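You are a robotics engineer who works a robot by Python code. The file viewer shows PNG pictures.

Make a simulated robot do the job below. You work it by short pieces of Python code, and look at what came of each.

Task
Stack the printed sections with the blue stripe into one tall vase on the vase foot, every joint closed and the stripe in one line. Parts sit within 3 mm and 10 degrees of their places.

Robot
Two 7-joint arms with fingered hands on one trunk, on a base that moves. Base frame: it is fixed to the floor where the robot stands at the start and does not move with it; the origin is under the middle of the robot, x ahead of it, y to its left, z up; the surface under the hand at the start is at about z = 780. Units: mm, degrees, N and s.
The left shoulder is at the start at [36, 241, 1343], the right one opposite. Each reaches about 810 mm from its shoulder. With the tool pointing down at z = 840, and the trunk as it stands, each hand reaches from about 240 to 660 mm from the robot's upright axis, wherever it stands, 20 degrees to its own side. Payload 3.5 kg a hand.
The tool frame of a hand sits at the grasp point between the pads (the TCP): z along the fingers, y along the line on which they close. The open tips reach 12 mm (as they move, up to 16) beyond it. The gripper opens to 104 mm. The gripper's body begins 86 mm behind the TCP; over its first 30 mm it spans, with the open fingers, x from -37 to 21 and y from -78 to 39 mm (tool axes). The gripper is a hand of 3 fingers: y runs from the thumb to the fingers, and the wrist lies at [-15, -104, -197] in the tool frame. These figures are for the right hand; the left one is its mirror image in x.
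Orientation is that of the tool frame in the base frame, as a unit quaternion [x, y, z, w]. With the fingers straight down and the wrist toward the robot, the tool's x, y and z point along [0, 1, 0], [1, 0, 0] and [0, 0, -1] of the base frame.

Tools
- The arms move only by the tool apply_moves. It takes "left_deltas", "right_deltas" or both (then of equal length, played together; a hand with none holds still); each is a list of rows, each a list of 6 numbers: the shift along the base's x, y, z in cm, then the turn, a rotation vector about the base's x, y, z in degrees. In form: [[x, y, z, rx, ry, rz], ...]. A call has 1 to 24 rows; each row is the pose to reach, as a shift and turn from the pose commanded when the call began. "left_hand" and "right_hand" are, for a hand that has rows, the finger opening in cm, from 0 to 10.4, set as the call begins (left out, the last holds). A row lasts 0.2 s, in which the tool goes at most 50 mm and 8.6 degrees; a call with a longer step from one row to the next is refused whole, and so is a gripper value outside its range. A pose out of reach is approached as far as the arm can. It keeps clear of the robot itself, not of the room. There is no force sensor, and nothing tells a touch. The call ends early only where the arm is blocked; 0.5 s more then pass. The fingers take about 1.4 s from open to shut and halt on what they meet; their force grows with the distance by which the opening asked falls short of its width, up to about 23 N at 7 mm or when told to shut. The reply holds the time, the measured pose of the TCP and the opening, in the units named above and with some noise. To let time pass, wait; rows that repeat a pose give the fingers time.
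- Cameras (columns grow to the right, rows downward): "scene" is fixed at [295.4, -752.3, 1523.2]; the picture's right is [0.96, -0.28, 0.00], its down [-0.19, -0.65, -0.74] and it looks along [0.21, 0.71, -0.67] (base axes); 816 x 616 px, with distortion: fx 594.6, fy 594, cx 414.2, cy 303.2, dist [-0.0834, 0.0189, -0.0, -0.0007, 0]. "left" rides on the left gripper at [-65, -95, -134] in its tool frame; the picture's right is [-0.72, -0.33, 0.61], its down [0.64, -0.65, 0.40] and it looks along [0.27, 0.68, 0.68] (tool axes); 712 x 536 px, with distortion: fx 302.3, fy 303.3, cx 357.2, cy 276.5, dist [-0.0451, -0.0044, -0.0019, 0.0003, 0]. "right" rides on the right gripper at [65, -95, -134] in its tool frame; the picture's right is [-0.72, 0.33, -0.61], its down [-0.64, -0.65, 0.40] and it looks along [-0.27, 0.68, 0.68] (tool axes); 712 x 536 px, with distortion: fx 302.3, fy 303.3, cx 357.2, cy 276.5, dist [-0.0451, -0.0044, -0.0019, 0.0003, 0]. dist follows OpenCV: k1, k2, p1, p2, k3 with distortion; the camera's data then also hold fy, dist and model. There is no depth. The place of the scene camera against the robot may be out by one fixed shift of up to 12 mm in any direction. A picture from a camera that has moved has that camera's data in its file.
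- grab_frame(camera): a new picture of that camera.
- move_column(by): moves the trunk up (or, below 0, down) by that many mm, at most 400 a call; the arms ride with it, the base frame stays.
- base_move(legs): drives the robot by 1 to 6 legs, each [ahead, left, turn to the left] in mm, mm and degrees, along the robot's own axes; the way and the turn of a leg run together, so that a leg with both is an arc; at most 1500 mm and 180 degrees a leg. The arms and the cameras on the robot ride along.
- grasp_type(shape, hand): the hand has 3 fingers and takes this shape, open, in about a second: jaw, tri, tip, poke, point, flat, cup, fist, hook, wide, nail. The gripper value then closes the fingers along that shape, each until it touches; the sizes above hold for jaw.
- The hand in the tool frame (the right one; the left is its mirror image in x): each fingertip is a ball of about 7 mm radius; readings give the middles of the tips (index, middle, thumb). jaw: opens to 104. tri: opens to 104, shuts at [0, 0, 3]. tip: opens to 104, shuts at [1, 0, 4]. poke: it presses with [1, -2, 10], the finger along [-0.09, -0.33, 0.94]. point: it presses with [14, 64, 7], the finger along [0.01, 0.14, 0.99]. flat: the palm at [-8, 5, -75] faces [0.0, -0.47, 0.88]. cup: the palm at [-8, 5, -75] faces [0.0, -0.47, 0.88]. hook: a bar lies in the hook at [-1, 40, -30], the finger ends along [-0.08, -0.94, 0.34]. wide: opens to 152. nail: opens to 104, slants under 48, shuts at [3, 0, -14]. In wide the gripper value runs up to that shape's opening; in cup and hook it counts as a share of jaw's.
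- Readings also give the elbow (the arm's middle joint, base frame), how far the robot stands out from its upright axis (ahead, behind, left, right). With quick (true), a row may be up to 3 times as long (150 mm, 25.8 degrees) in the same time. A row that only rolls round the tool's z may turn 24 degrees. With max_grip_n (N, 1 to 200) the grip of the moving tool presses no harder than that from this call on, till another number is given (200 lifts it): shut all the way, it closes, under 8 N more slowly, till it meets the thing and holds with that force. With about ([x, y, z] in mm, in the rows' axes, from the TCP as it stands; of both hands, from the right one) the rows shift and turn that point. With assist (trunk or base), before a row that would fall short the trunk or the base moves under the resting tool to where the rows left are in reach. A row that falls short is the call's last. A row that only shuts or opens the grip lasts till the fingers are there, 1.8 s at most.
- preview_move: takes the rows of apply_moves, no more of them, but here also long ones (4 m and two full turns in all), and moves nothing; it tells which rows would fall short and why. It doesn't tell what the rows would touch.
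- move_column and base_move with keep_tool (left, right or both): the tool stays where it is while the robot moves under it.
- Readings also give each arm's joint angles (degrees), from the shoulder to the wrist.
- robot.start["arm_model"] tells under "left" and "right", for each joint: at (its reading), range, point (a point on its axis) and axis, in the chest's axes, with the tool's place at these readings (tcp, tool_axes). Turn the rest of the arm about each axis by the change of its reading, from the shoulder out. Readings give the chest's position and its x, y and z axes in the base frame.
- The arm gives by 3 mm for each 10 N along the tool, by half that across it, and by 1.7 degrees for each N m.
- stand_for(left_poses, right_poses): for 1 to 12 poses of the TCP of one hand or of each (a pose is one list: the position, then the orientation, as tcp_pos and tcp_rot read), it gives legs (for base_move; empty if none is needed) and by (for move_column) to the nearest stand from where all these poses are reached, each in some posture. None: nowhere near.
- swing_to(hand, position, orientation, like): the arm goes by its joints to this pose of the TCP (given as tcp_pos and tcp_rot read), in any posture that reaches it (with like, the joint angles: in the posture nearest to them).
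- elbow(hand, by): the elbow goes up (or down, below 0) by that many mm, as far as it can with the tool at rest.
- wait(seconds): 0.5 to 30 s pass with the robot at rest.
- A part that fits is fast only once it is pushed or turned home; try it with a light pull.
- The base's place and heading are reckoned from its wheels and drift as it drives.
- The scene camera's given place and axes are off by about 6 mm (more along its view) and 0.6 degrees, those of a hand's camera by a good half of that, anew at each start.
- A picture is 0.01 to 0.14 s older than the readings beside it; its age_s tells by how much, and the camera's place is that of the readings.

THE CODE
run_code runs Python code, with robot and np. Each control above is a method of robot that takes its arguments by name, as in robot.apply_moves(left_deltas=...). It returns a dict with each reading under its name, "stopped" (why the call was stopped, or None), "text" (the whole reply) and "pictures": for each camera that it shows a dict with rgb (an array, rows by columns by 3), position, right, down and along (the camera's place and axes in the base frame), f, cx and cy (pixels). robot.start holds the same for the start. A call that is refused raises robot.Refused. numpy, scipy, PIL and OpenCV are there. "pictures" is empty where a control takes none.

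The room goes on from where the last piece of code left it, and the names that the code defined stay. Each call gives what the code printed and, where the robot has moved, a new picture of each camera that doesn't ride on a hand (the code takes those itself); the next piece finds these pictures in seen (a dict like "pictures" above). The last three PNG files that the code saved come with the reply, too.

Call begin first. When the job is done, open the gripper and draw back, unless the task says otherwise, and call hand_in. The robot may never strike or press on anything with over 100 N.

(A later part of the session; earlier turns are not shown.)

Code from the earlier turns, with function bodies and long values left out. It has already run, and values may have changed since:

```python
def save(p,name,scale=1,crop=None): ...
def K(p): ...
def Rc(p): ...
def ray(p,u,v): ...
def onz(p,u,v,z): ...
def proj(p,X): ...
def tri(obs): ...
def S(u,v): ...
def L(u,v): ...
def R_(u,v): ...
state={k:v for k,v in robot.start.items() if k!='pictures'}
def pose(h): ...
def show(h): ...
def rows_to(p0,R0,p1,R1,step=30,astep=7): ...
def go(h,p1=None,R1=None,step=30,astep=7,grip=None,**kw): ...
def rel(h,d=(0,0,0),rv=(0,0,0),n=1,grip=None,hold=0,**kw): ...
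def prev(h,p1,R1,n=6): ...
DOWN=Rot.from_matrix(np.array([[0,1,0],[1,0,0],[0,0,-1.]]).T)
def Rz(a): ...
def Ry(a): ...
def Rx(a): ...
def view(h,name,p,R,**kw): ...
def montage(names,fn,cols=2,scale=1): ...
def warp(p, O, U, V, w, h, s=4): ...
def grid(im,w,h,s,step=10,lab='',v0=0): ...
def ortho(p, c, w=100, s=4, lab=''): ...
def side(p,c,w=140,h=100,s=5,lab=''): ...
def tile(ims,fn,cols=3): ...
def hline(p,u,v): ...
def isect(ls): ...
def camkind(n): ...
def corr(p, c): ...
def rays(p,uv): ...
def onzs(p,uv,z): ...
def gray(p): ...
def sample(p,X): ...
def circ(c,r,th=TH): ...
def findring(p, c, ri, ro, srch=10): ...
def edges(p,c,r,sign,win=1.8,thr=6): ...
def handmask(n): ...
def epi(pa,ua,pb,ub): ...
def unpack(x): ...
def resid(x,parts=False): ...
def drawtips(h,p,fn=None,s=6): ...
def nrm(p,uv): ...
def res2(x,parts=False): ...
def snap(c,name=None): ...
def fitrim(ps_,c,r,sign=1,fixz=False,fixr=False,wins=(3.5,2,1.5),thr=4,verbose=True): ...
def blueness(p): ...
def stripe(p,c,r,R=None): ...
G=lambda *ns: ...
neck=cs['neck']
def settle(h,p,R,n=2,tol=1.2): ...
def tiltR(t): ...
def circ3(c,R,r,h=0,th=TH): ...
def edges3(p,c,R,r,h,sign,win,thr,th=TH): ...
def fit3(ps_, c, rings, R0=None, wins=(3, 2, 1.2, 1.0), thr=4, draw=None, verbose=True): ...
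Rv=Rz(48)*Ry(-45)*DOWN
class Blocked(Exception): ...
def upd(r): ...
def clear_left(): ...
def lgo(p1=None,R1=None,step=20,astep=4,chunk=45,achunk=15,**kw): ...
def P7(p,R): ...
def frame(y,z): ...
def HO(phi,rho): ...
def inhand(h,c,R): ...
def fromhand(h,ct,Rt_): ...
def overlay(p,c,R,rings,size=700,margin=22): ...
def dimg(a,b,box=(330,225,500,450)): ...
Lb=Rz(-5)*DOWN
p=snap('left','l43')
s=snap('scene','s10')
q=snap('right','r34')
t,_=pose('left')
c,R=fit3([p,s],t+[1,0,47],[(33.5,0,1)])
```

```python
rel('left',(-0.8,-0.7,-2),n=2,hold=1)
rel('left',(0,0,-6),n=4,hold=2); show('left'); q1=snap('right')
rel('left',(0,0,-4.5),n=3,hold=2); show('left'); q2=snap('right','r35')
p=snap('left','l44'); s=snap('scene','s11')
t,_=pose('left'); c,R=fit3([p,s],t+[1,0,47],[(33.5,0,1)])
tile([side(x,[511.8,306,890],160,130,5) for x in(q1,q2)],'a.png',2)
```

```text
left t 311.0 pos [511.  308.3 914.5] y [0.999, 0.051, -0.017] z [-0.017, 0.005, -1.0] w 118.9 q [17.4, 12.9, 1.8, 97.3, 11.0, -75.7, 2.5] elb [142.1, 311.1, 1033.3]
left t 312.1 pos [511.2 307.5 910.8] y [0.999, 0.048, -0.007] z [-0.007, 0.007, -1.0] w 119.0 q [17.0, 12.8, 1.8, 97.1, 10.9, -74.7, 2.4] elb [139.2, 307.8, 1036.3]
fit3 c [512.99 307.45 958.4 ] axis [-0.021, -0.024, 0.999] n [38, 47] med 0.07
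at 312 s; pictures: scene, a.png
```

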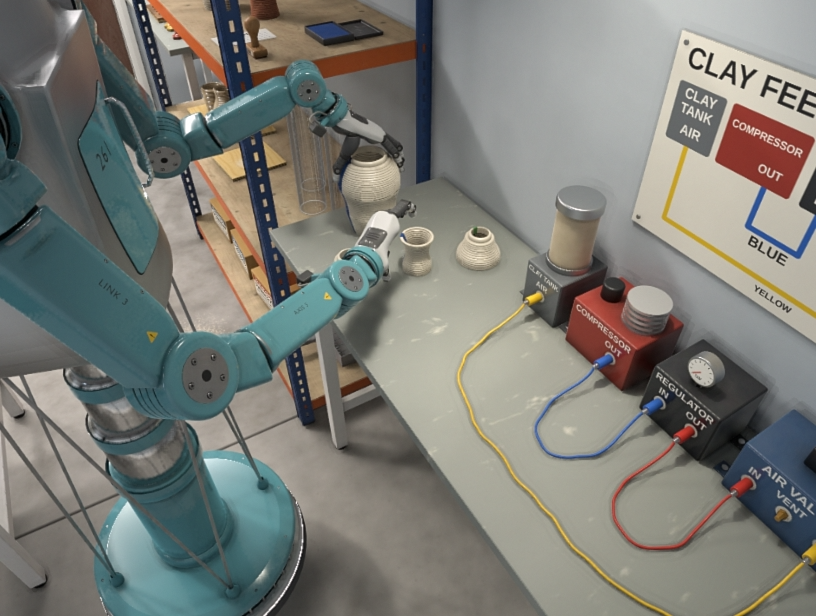

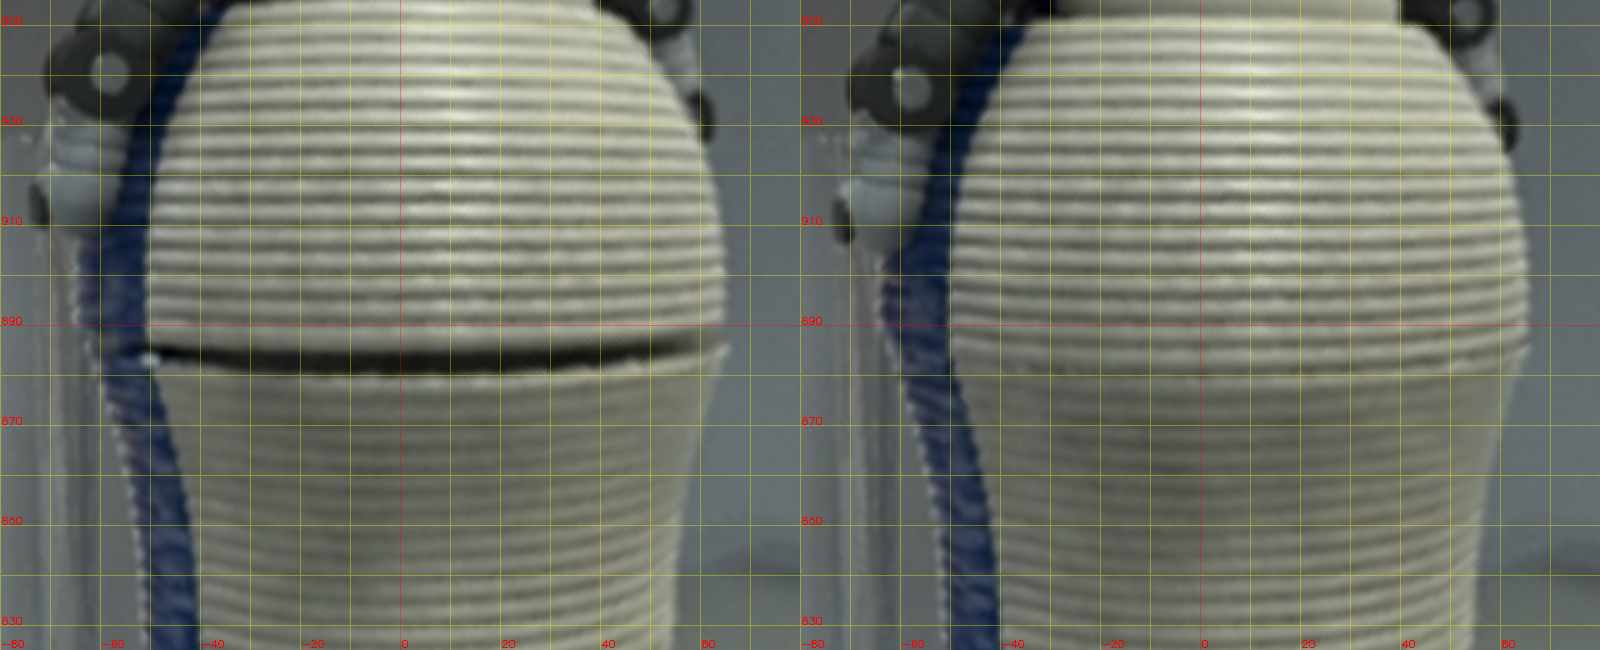

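```python
rel('left',(0,0,1),n=1,hold=1)
rel('left',grip=150,hold=3)
rel('left',(0,0,30),n=4)
lgo([511,305,1010],Rz(2)*DOWN)
p=snap('left','l45'); s=snap('scene','s12'); q=snap('right','r36')
c,R=fit3([p,s],[512,306.5,957],[(33.5,0,1)],draw='b.png'); print(stripe(p,c,35))
st2=fitrim([p,s],c,33.5)
tile([side(q,[511.8,306,880],160,200,5)],'a.png',1); save(p,'c.png',1.5)
```

```text
elbow lowered [152.3, 274.0, 1034.5]
clear 132 left t 318.3 pos [ 510.4  306.8 1009. ] y [0.999, 0.034, -0.001] z [-0.001, -0.004, -1.0] w 149.5 q [24.6, 12.3, 5.0, 107.7, 12.3, -92.9, 0.8] elb [172.2, 308.1, 1050.8]
fit3 c [511.05 306.47 958.83] axis [-0.008, -0.022, 1.0] n [83, 54] med 0.09
(np.float64(-174.2), 27.0)
rim [511.46 307.   957.85  33.98] n [84, 57] med 0.2
at 318 s; pictures: scene, b.png, a.png, c.png
```

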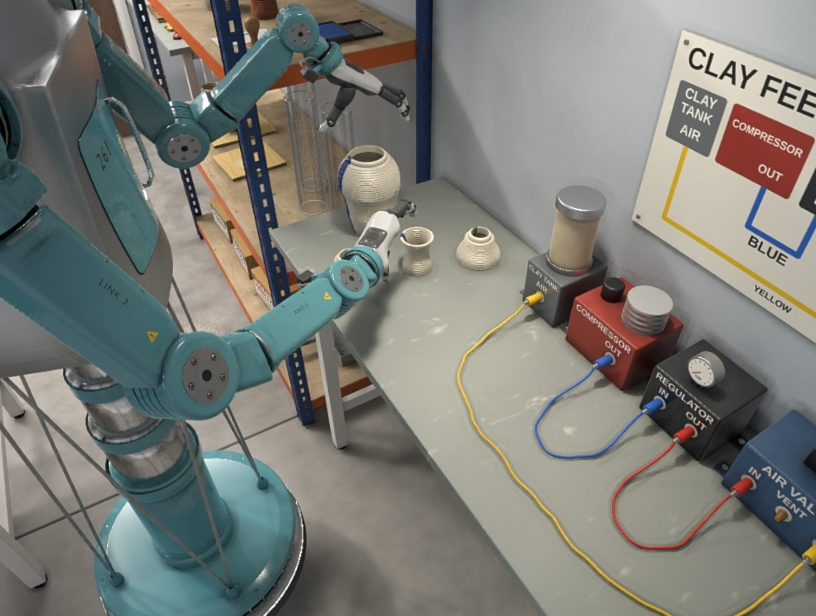

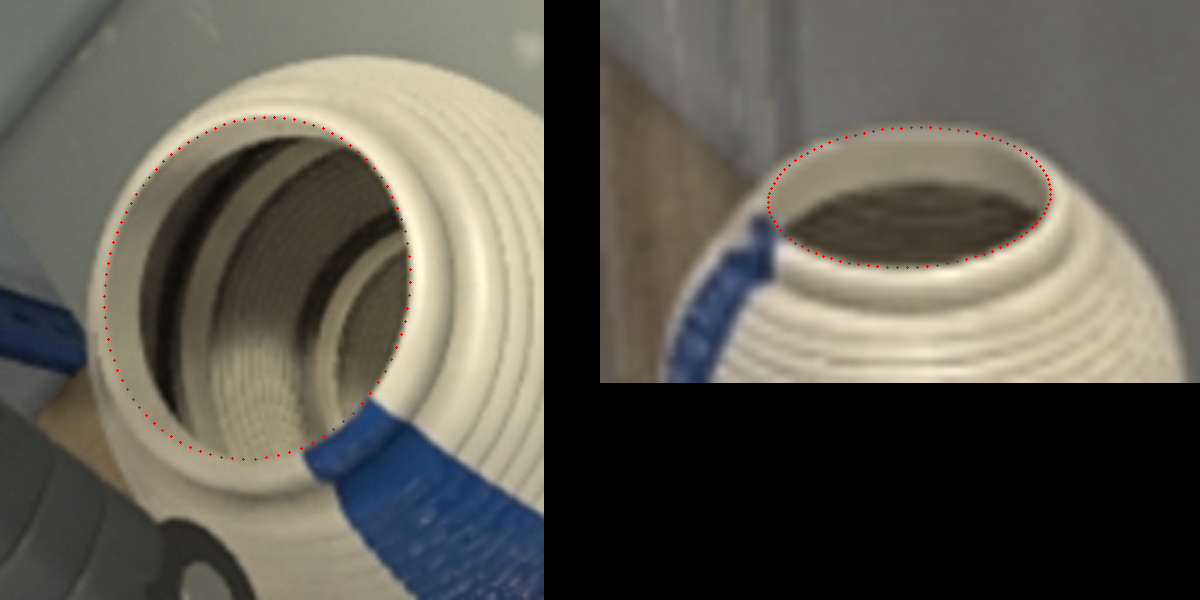

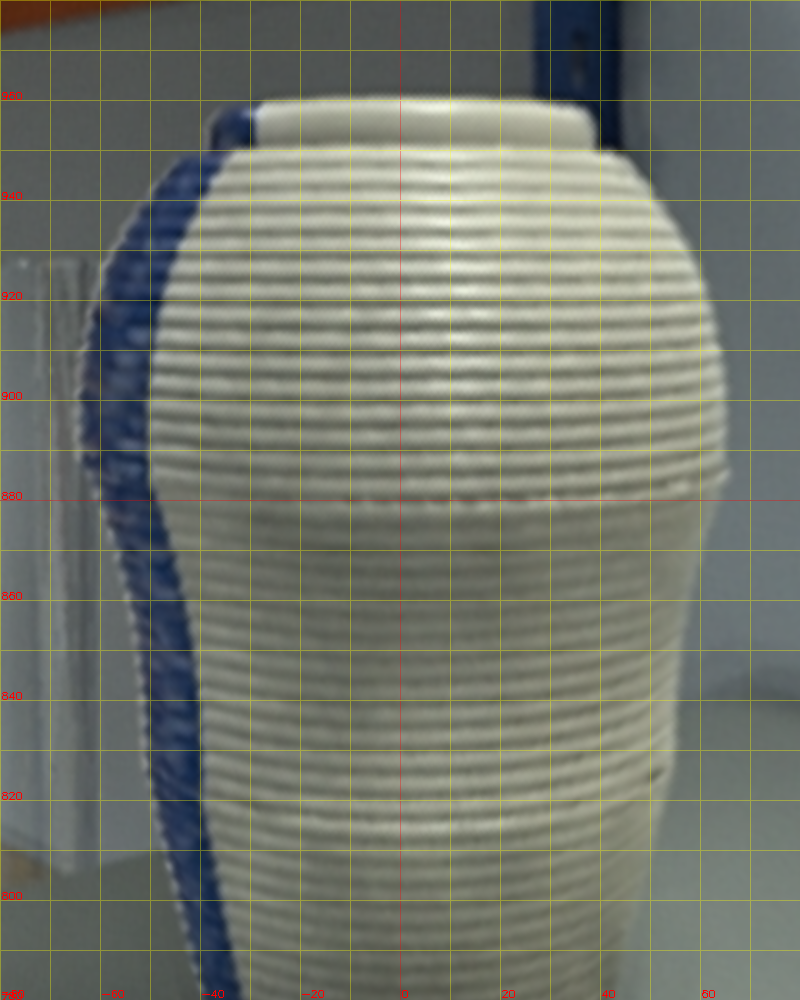

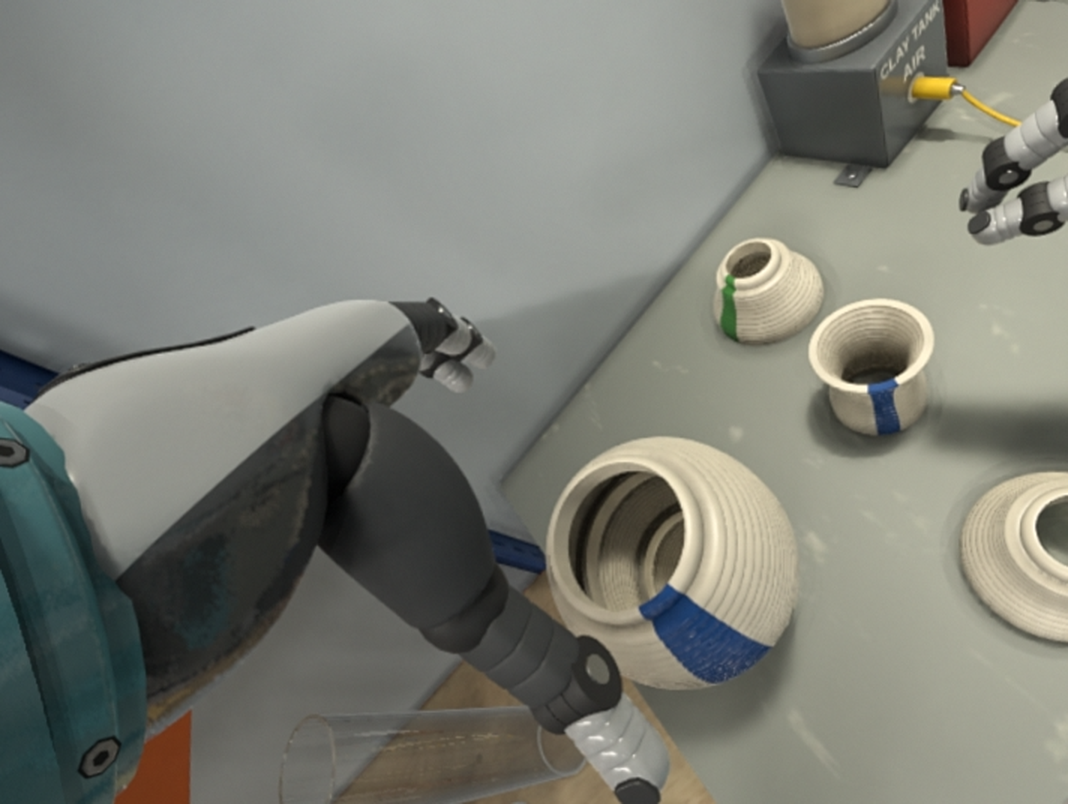

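```python
go('right',[470,-100,950],Rz(25)*Ry(-35)*DOWN)
go('right',[480,-260,960],Rz(10)*Ry(-25)*DOWN); show('right')
upd(robot.grasp_type(shape='jaw',hand='left'))
lgo([455,160,1000],Rz(10)*DOWN)
upd(robot.move_column(by=40,keep_tool='both')); print(state['chest position'])
Lc=Rz(44)*DOWN
lgo([440,150,920],Rz(25)*DOWN,grip=84)
lgo([432,146,885],Lc)
p=snap('left','l46'); s=snap('scene'); cone2=fitrim([p],[432,146,841.3],17.7,fixz=True); print(stripe(p,cone2,19)); save(p,'a.png',1.5)
```

```text
right t 321.8 pos [ 481.2 -260.5  961.4] y [0.896, 0.148, 0.419] z [0.412, 0.076, -0.908] w 103.0 q [14.2, 56.9, -40.3, 117.1, -2.6, -39.7, 62.6] elb [94.7, -484.8, 1142.6]
elbow lowered [172.2, 308.1, 1050.8]
clear 190 left t 326.5 pos [453.7 160.7 996.9] y [0.985, 0.173, 0.003] z [0.003, 0.003, -1.0] w 101.0 q [21.0, 11.3, -25.5, 119.9, -3.8, -100.9, 35.1] elb [157.0, 288.1, 1038.9]
[13.8, 0.8, 1354.9]
clear 220 left t 329.7 pos [439.9 149.5 919. ] y [0.908, 0.419, 0.001] z [0.002, -0.001, -1.0] w 85.2 q [13.8, 11.2, -35.1, 103.3, -16.1, -87.4, 58.9] elb [116.7, 280.4, 1064.5]
clear 235 left t 331.8 pos [431.5 144.7 884.4] y [0.718, 0.696, 0.005] z [0.0, 0.006, -1.0] w 85.2 q [15.9, 6.4, -39.4, 92.2, -23.6, -93.3, 79.8] elb [125.2, 256.5, 1070.3]
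rim [433.12 145.51 841.3   17.94] n [83] med 0.1
(np.float64(-128.2), 25.0)
at 332 s; pictures: scene, a.png
```

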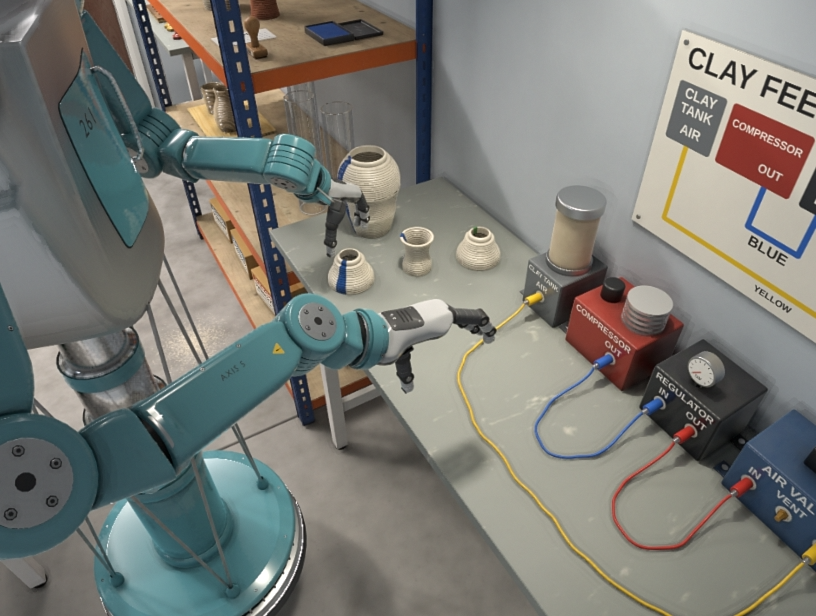

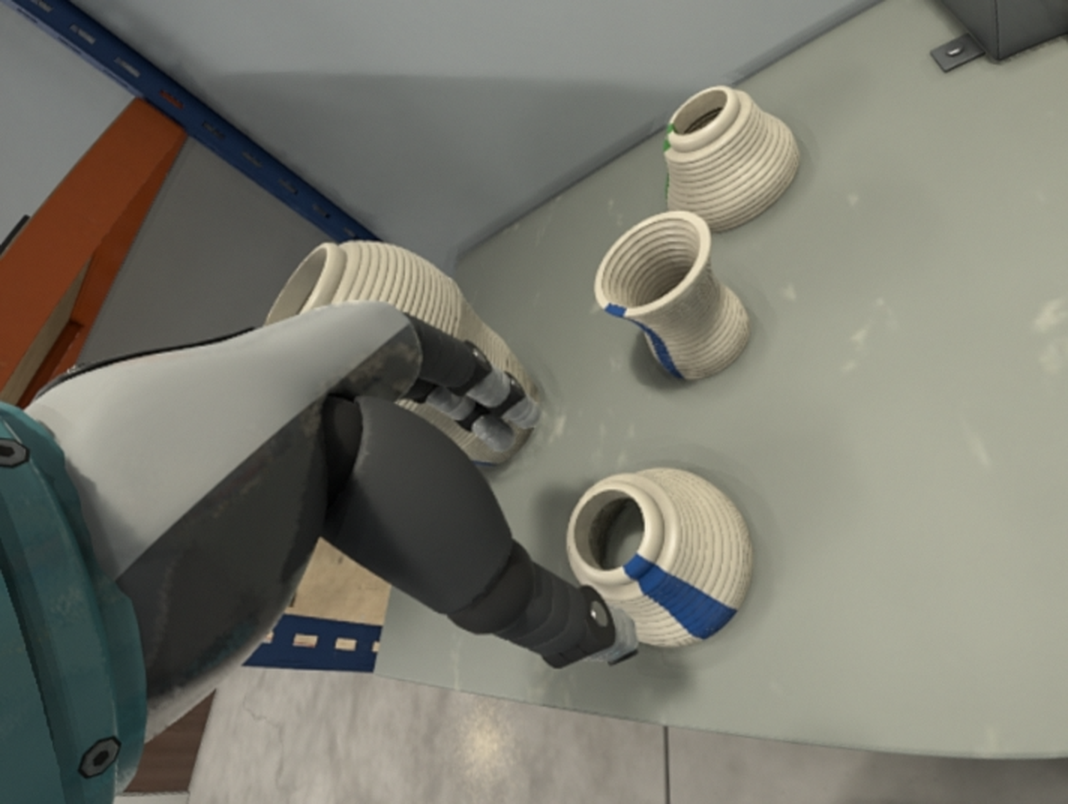

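```python
pg=np.array([432.6,145.7,0])+Lc.apply([-1,0,0])
lgo(pg+[0,0,850],Lc,step=12); lgo(pg+[0,0,827],Lc,step=8)
rel('left',grip=70,hold=1)
rel('left',grip=40,hold=6,max_grip_n=12); show('left'); print(state['left_fingertips'])
p=snap('left','l47')
rel('left',(0,0,20),n=4,hold=2); show('left')
p=snap('left','l48'); print(dimg('l47','l48',(340,290,470,420)))
assert 50<state['left_gripper_width']<62
lgo([440,140,930],Rz(20)*DOWN,step=15)
lgo([470,160,1035],Rz(0)*DOWN,step=15)
p=snap('left','l49'); montage(['l48','l49'],'a.png',2,1.1)
```

```text
clear 239 left t 332.8 pos [433.5 146.  849.2] y [0.719, 0.695, 0.0] z [0.0, 0.0, -1.0] w 85.2 q [15.4, 5.7, -39.3, 84.9, -24.0, -86.6, 82.7] elb [124.2, 252.3, 1069.3]
clear 247 left t 333.8 pos [434.4 143.5 828.1] y [0.719, 0.695, 0.0] z [0.0, 0.0, -1.0] w 85.2 q [15.6, 4.6, -39.5, 79.7, -24.9, -82.7, 84.9] elb [122.4, 243.9, 1067.6]
left t 337.2 pos [434.7 143.5 828.4] y [0.718, 0.696, -0.001] z [0.001, -0.003, -1.0] w 54.0 q [15.6, 4.6, -39.5, 79.7, -24.9, -82.7, 85.0] elb [126.3, 246.4, 1064.8]
[[-5.3, 32.5, 3.9], [11.1, 33.0, 4.0], [-0.1, -37.2, 2.8]]
left t 338.6 pos [433.3 145.4 848.3] y [0.72, 0.694, -0.001] z [0.001, -0.003, -1.0] w 53.8 q [15.2, 5.3, -38.9, 84.6, -24.4, -86.2, 82.6] elb [123.7, 252.4, 1068.8]
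[0.44 0.97]
clear 195 left t 340.7 pos [439.9 141.7 931.1] y [0.939, 0.344, -0.001] z [-0.002, 0.001, -1.0] w 53.6 q [17.6, 15.6, -40.2, 105.5, -10.2, -88.8, 60.0] elb [133.3, 301.3, 1075.9]
clear 130 left t 343.9 pos [ 470.4  161.4 1037.2] y [1.0, 0.0, -0.003] z [-0.003, 0.003, -1.0] w 53.6 q [28.6, 23.6, -33.6, 115.5, 13.0, -93.2, 39.1] elb [179.1, 347.4, 1112.7]
at 344 s; pictures: scene, a.png
```

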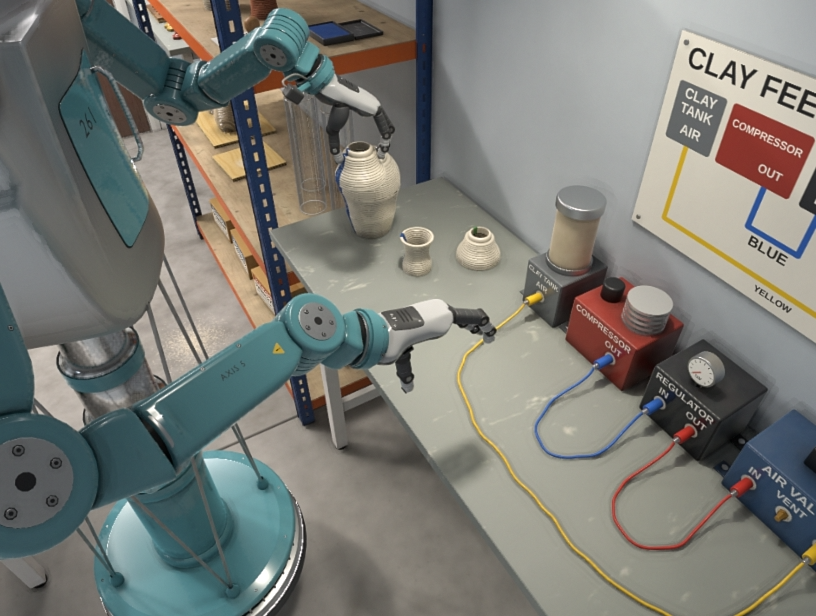

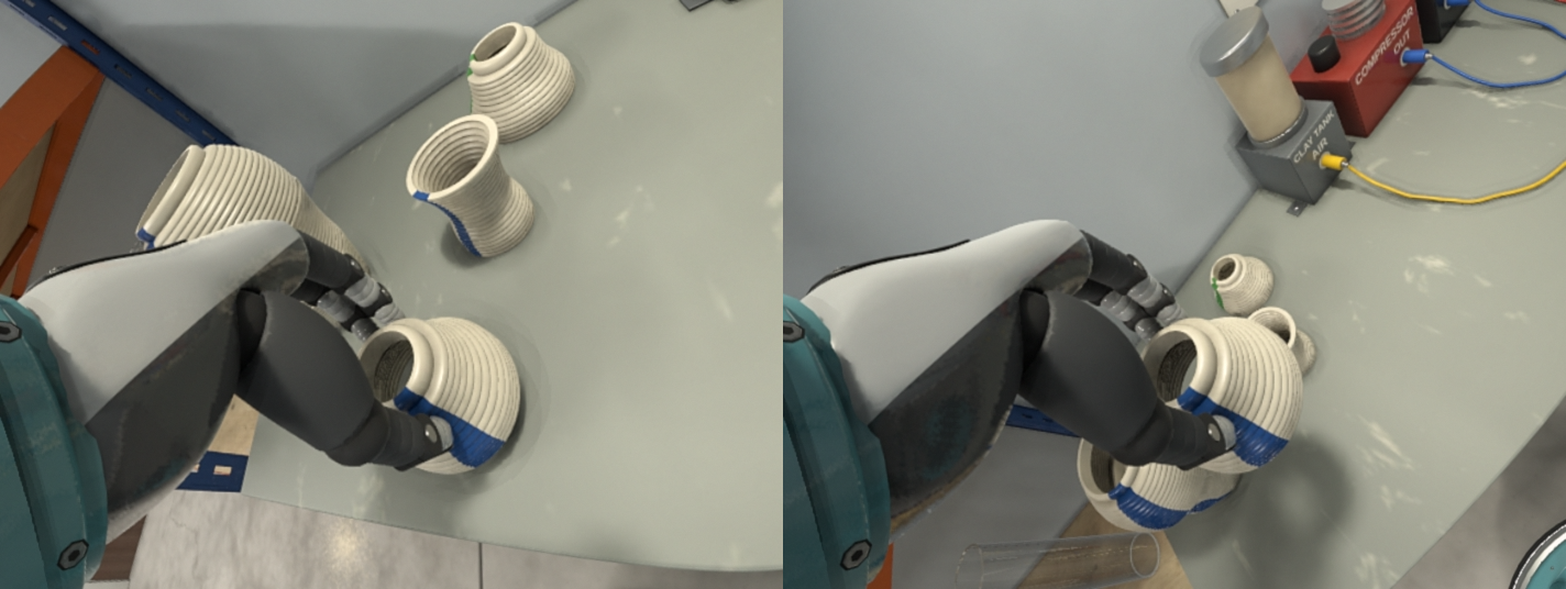

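```python
upd(robot.elbow(hand='left',by=-45))
Lp=Rz(-3)*DOWN
lgo([513,306.8,1035],Lp,step=12,chunk=35)
lgo([513,306.8,1016],Lp,step=8)
go('right',[470,-100,980],Rz(25)*Ry(-35)*DOWN)
view('right','r37',[515,100,950],Rv)
p=snap('left','l50'); s=snap('scene','s13')
t,_=pose('left'); c,R=fit3([p,s],t+[-1,0,13],[(17.7,0,1)],draw='b.png'); print('bottom',c+R.apply([0,0,-61]))
tile([side(x,[511.5,306.8,980],130,130,6) for x in G('r37','s13')],'a.png',2)
tile([ortho(p,[511.5,306.8,967],120,6)],'c.png',1)
```

```text
elbow lowered [161.9, 315.0, 1089.1]
clear 117 left t 350.9 pos [ 513.1  307.  1033.7] y [0.999, -0.051, 0.006] z [0.006, 0.003, -1.0] w 53.9 q [23.1, 16.7, 2.1, 103.7, 18.2, -87.2, -0.6] elb [162.6, 328.6, 1095.7]
elbow lowered [168.0, 303.5, 1089.9]
clear 126 left t 352.8 pos [ 513.8  305.6 1016.7] y [0.999, -0.051, -0.004] z [-0.004, -0.001, -1.0] w 53.2 q [22.0, 13.6, 4.3, 101.7, 16.1, -85.6, -3.8] elb [162.9, 314.4, 1090.6]
right t 357.0 pos [514.4  97.8 950.9] y [0.467, 0.531, 0.707] z [0.472, 0.527, -0.707] w 103.0 q [29.2, 7.1, -54.8, 67.3, -24.7, 3.8, 50.2] elb [186.5, -255.6, 1091.6]
fit3 c [ 511.31  308.03 1028.72] axis [-0.002, 0.028, 1.0] n [61, 88] med 0.08
bottom [511.42 306.35 967.74]
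at 357 s; pictures: scene, b.png, a.png, c.png
```

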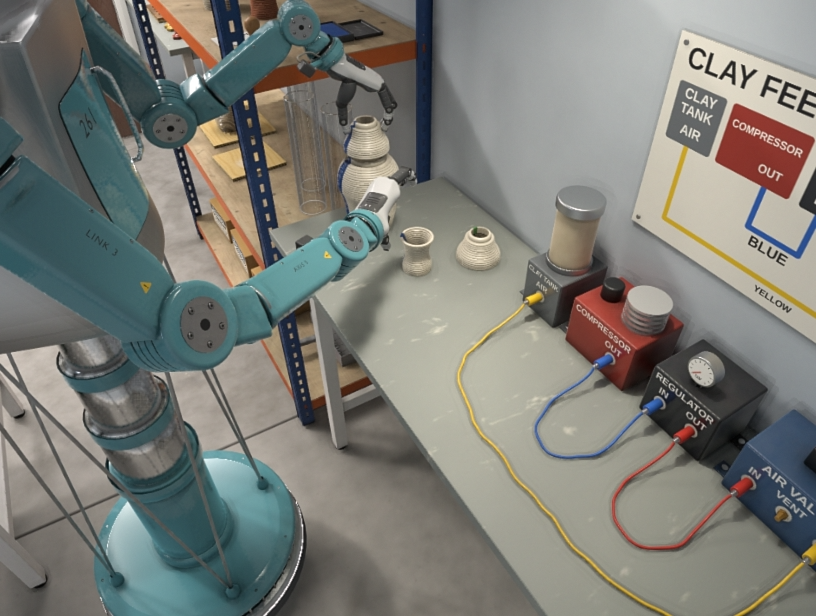

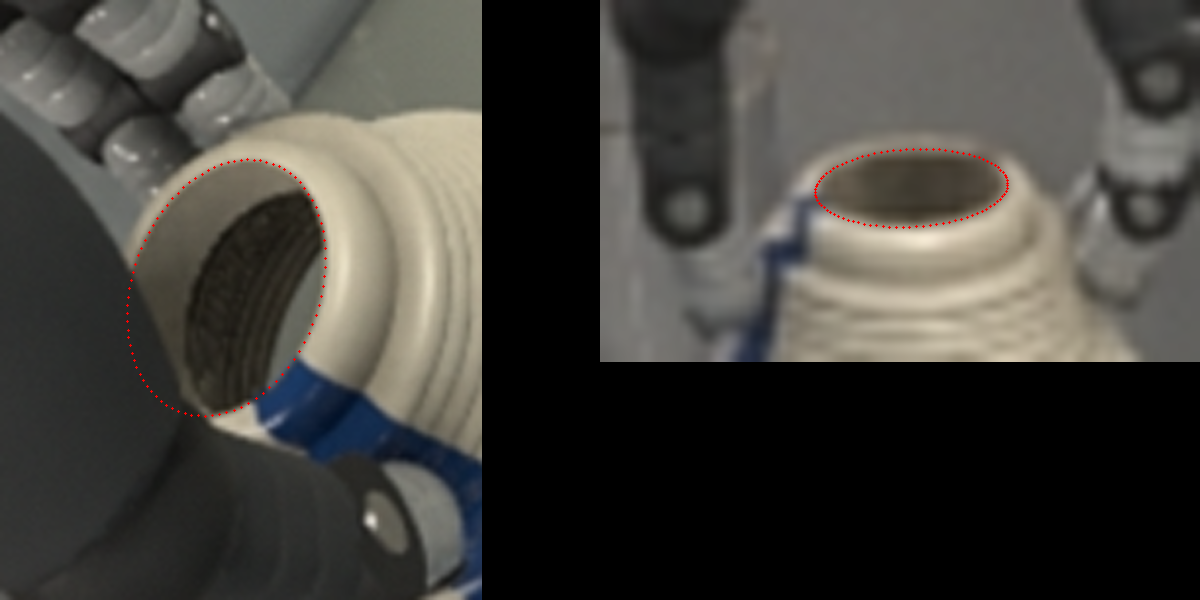

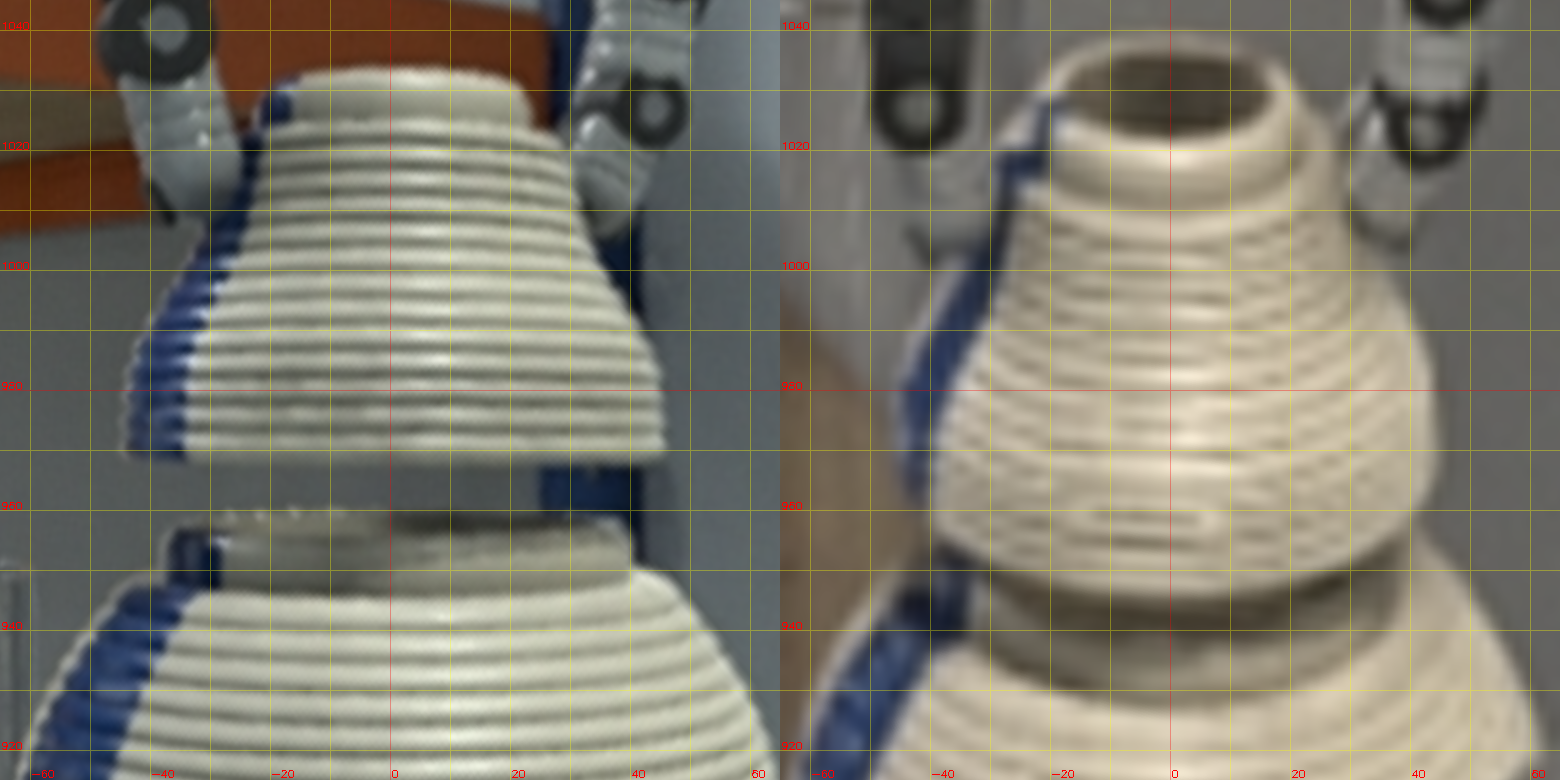

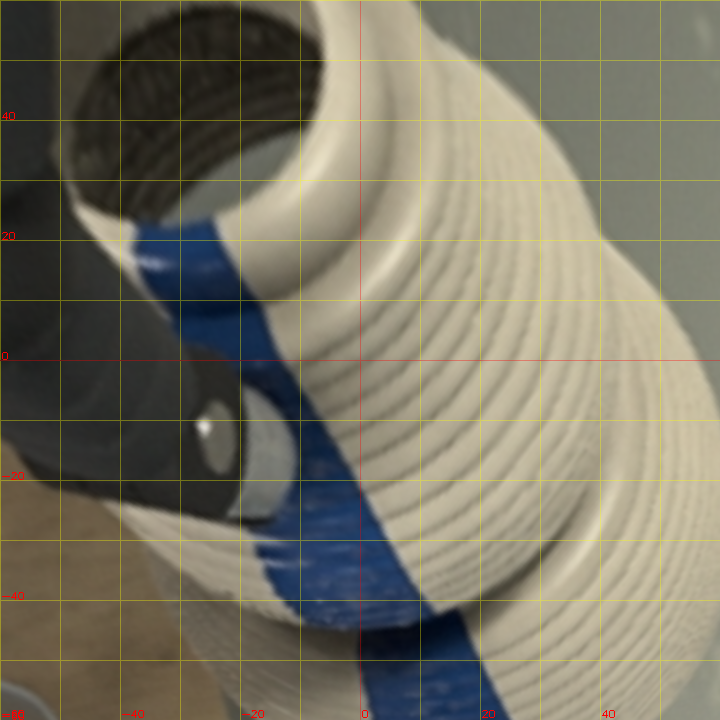

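```python
rel('left',(0.6,-0.2,-9),(-0.2,-0.6,1.3),n=5,hold=2,about=[-1,0,-48]); show('left'); q0=snap('right')
rel('left',(0,0,-6),n=4,hold=2); show('left'); q1=snap('right'); p=snap('left','l51')
tile([side(x,[511.5,306.8,970],120,100,6) for x in(q0,q1)]+[ortho(p,[511.5,306.8,951],120,5)],'a.png',3)
```

```text
left t 358.4 pos [ 512.1  306.3 1007.2] y [0.999, -0.034, 0.003] z [0.003, -0.003, -1.0] w 53.2 q [20.8, 13.1, 4.3, 101.4, 15.1, -83.4, -3.2] elb [155.3, 312.6, 1085.7]
left t 359.7 pos [ 513.2  307.3 1001.1] y [0.999, -0.034, 0.004] z [0.004, -0.004, -1.0] w 53.6 q [20.5, 13.1, 4.4, 100.6, 15.2, -82.3, -3.4] elb [152.7, 311.1, 1086.6]
at 360 s; pictures: scene
```

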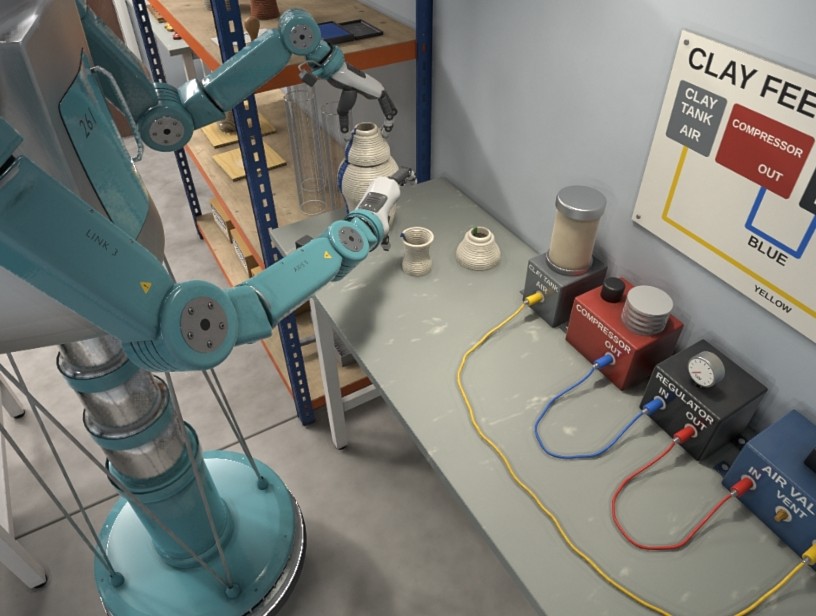

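View /workdir/runs/start0/a.png

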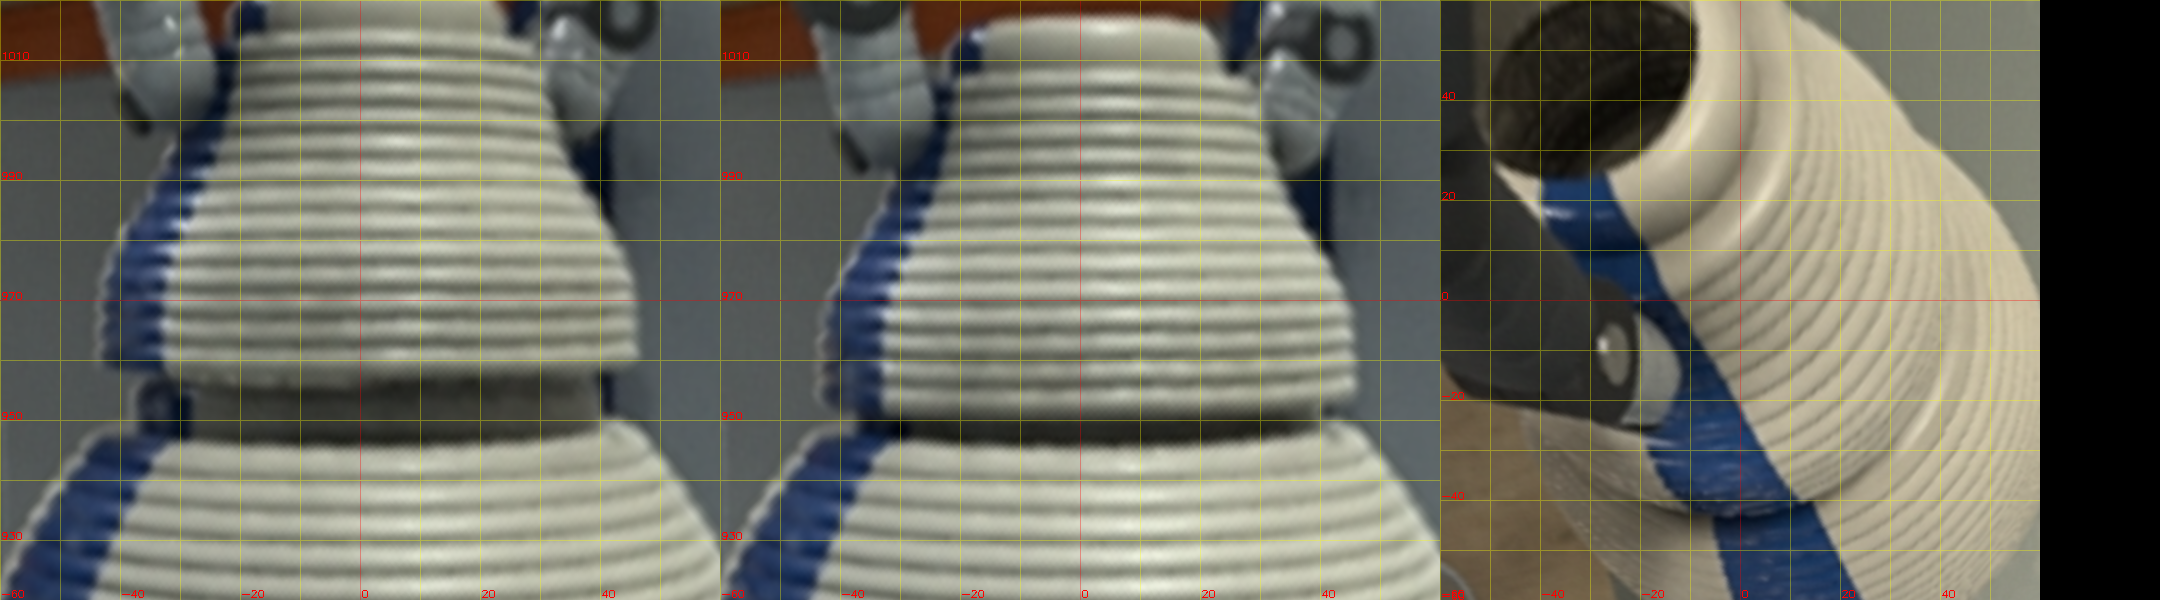

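```python
rel('left',(0,0,-5),n=4,hold=2); show('left'); q0=snap('right')
rel('left',grip=84,hold=3)
rel('left',(0,0,25),n=4)
lgo([508,303,1060],Rz(0)*DOWN)
p=snap('left','l52'); s=snap('scene','s14'); q=snap('right','r38')
st3=fitrim([p,s],[511.5,306.8,1009],17.7); print(stripe(p,st3,19))
tile([side(x,[511.5,306.8,970],120,100,6) for x in(q0,q)],'a2.png',2); save(p,'c2.png',1.5)
```

```text
left t 361.0 pos [514.  307.  995.3] y [0.999, -0.034, 0.003] z [0.003, -0.003, -1.0] w 53.4 q [20.2, 13.0, 4.3, 100.0, 15.1, -81.5, -3.5] elb [152.7, 311.4, 1084.3]
elbow lowered [163.3, 316.6, 1088.8]
clear 131 left t 365.7 pos [ 507.5  299.7 1062.3] y [1.0, 0.0, 0.004] z [0.004, -0.001, -1.0] w 86.6 q [25.0, 13.5, 3.9, 108.0, 14.1, -93.8, 0.6] elb [175.2, 313.0, 1096.0]
rim [ 513.42  308.29 1009.06   17.83] n [90, 88] med 0.29
(np.float64(-174.5), 25.5)
at 366 s; pictures: scene, a2.png, c2.png
```

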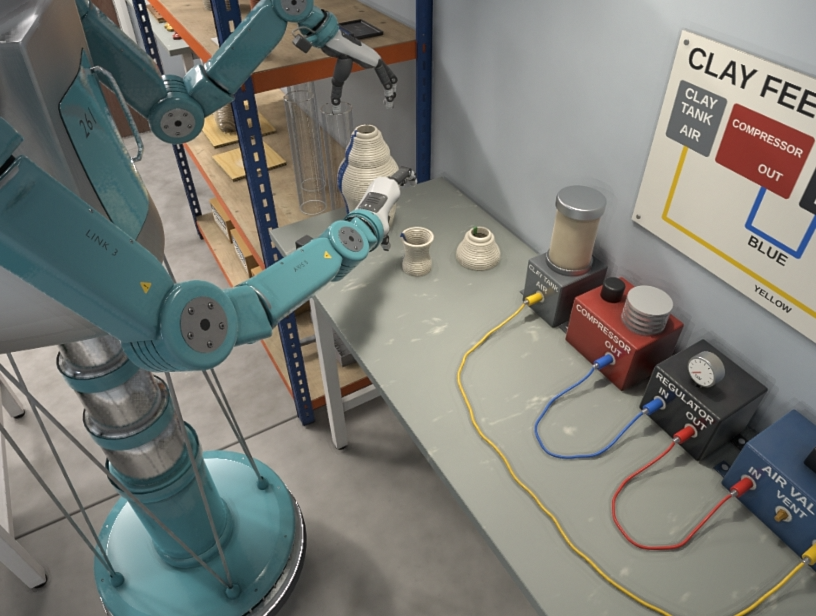

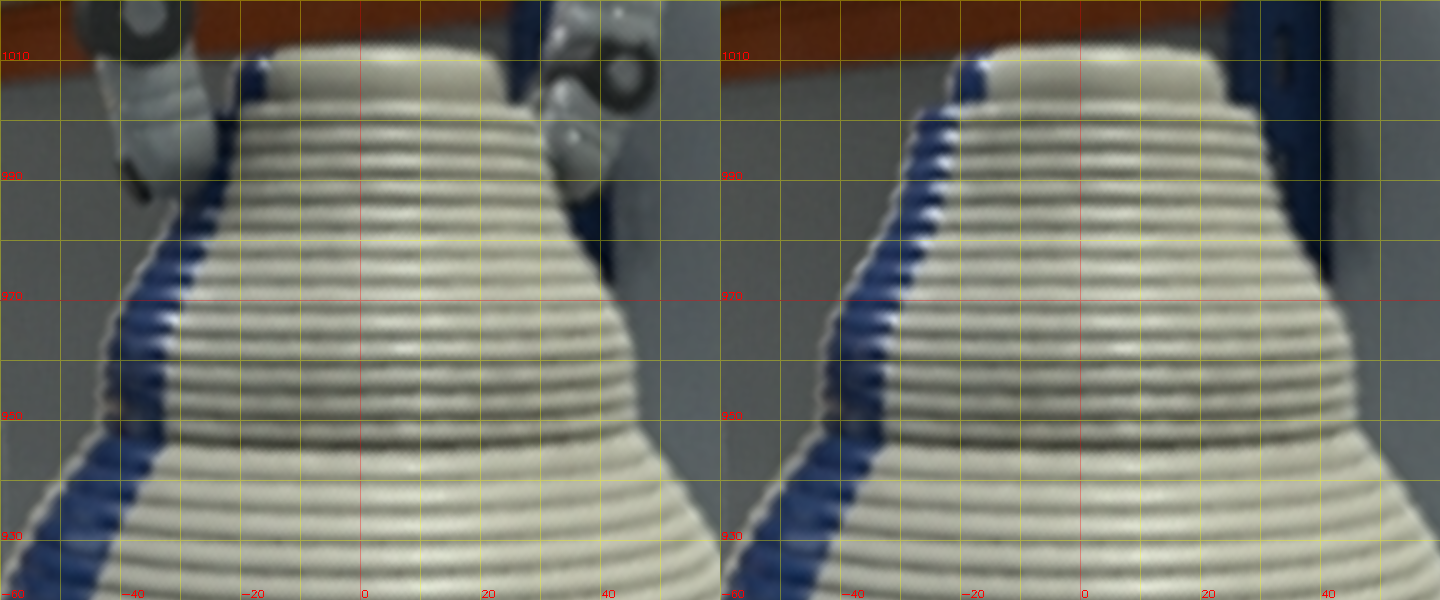

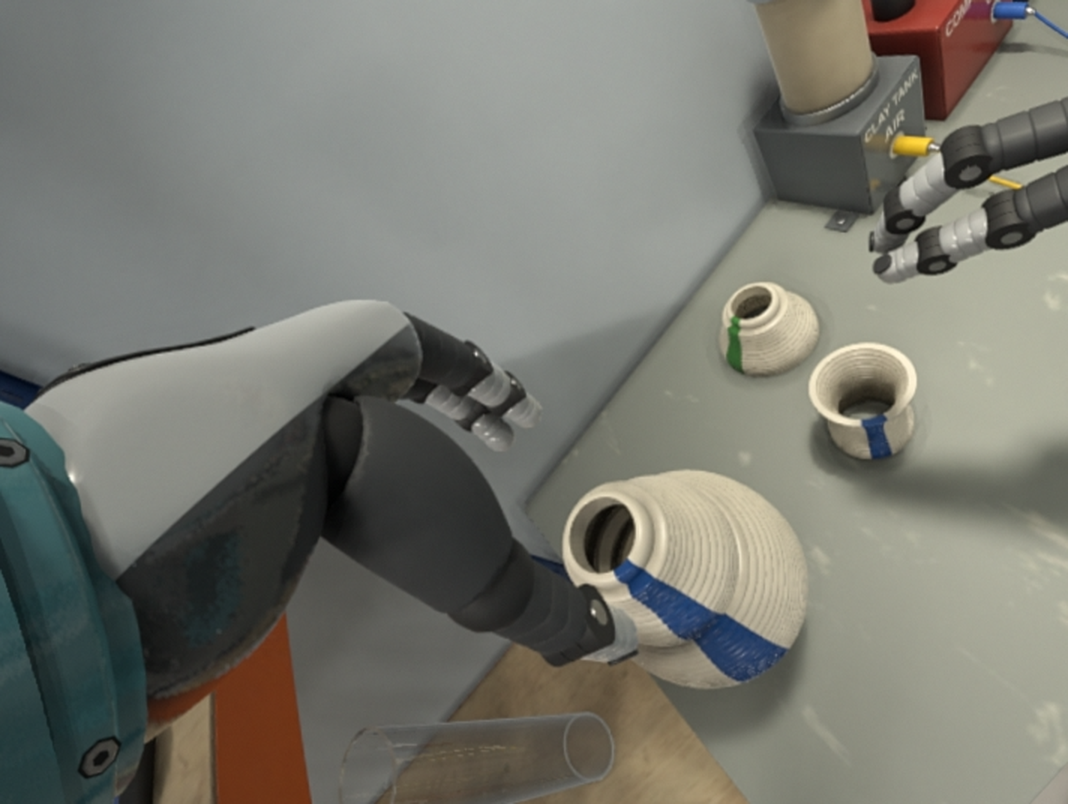

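```python
go('right',[470,-100,980],Rz(25)*Ry(-35)*DOWN)
go('right',[480,-260,970],Rz(10)*Ry(-25)*DOWN); show('right')
Ln=Rz(-20)*DOWN
lgo([540,140,1060],Rz(-8)*DOWN)
lgo([565,145,895],Ln,grip=88)
p=snap('left','l53'); n2=fitrim([p],neck[:3],neck[4],sign=-1,fixz=True); print(stripe(p,n2,30)); save(p,'a3.png',1.5)
prev('left',[565,145,852],Ln)
```

```text
right t 369.2 pos [ 480.8 -260.7  972.9] y [0.894, 0.155, 0.421] z [0.415, 0.069, -0.907] w 103.0 q [13.1, 54.0, -41.7, 111.7, -6.3, -36.3, 63.2] elb [89.8, -473.0, 1169.5]
elbow lowered [173.7, 310.9, 1092.9]
clear 161 left t 373.5 pos [ 540.8  141.4 1060.3] y [0.99, -0.141, 0.001] z [0.002, 0.001, -1.0] w 86.6 q [36.7, 11.6, -25.0, 98.5, 13.9, -89.3, 19.5] elb [224.2, 289.1, 1123.7]
clear 168 left t 377.7 pos [564.4 145.5 894.8] y [0.94, -0.341, 0.004] z [0.004, 0.001, -1.0] w 89.9 q [32.4, 11.2, -28.3, 68.6, 21.8, -54.4, 1.4] elb [204.9, 288.5, 1111.1]
rim [564.34 145.54 856.49  31.97] n [61] med 0.13
(np.float64(152.5), 26.5)
every row is in reach
left fingertips at the last pose, as now bent (base frame): [[610.0, 121.0, 848.0], [616.0, 137.0, 848.0], [516.0, 162.0, 849.0]]
at 378 s; pictures: scene, a3.png
```

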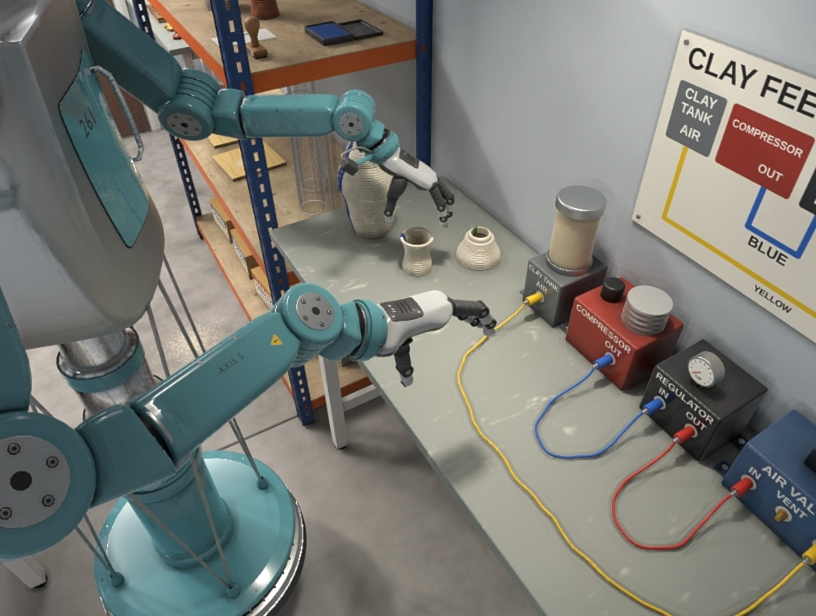

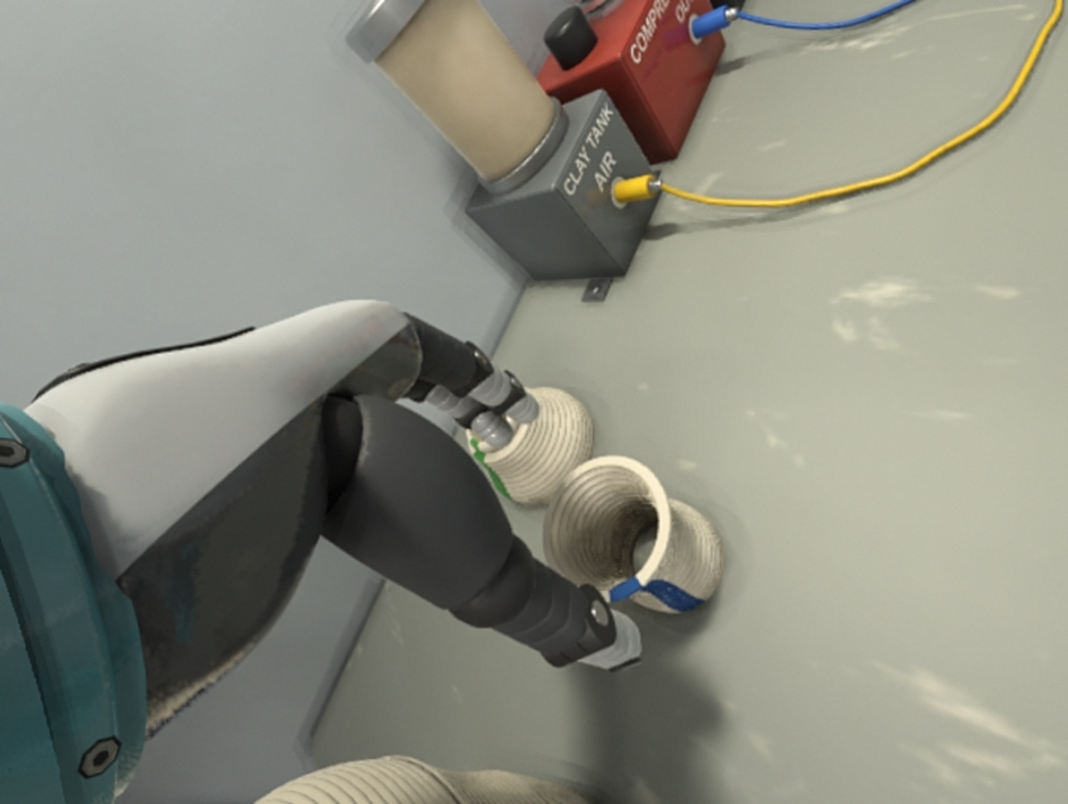

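```python
pg=np.array([565,145.1,0])+Ln.apply([-1,0,0])
lgo(pg+[0,0,870],Ln,step=10); lgo(pg+[0,0,852],Ln,step=6)
rel('left',grip=72,hold=1)
rel('left',grip=40,hold=6,max_grip_n=10); show('left'); print(state['left_fingertips'])
NR=[(27.42,0,1),(32.06,0,-1)]
p=snap('left','l54'); fit3([p],neck,NR)
rel('left',(0,0,20),n=4,hold=2); show('left')
p=snap('left','l55'); s=snap('scene'); c,R=fit3([p],neck[:3]+[0,0,20],NR,draw='b3.png')
montage(['l54','l55'],'a4.png',2,1.1)
```

```text
clear 175 left t 378.7 pos [565.3 142.8 871.6] y [0.941, -0.339, 0.003] z [0.003, -0.0, -1.0] w 89.9 q [32.8, 9.8, -28.7, 62.7, 21.8, -49.7, 0.2] elb [210.3, 279.2, 1110.5]
clear 184 left t 379.8 pos [563.1 142.3 849.7] y [0.937, -0.351, -0.006] z [-0.006, 0.001, -1.0] w 89.9 q [33.4, 8.7, -29.2, 57.3, 22.7, -45.9, -1.9] elb [211.4, 269.4, 1112.1]
left t 383.6 pos [563.1 142.4 849.4] y [0.937, -0.348, -0.004] z [-0.004, 0.002, -1.0] w 53.0 q [33.4, 8.7, -29.2, 57.3, 22.7, -45.9, -1.9] elb [209.4, 272.5, 1108.4]
[[-6.1, 31.8, 4.0], [11.2, 33.2, 4.3], [-0.1, -35.2, 3.2]]
fit3 c [561.69 145.86 861.56] axis [0.017, -0.01, 1.0] n [41, 44] med 0.1
left t 384.9 pos [563.3 144.9 871.3] y [0.937, -0.348, -0.004] z [-0.004, 0.002, -1.0] w 53.0 q [32.8, 10.0, -28.8, 62.8, 22.4, -50.2, -0.5] elb [211.4, 277.5, 1109.3]
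fit3 c [562.25 145.71 877.94] axis [0.012, -0.001, 1.0] n [41, 42] med 0.1
at 385 s; pictures: scene, b3.png, a4.png
```

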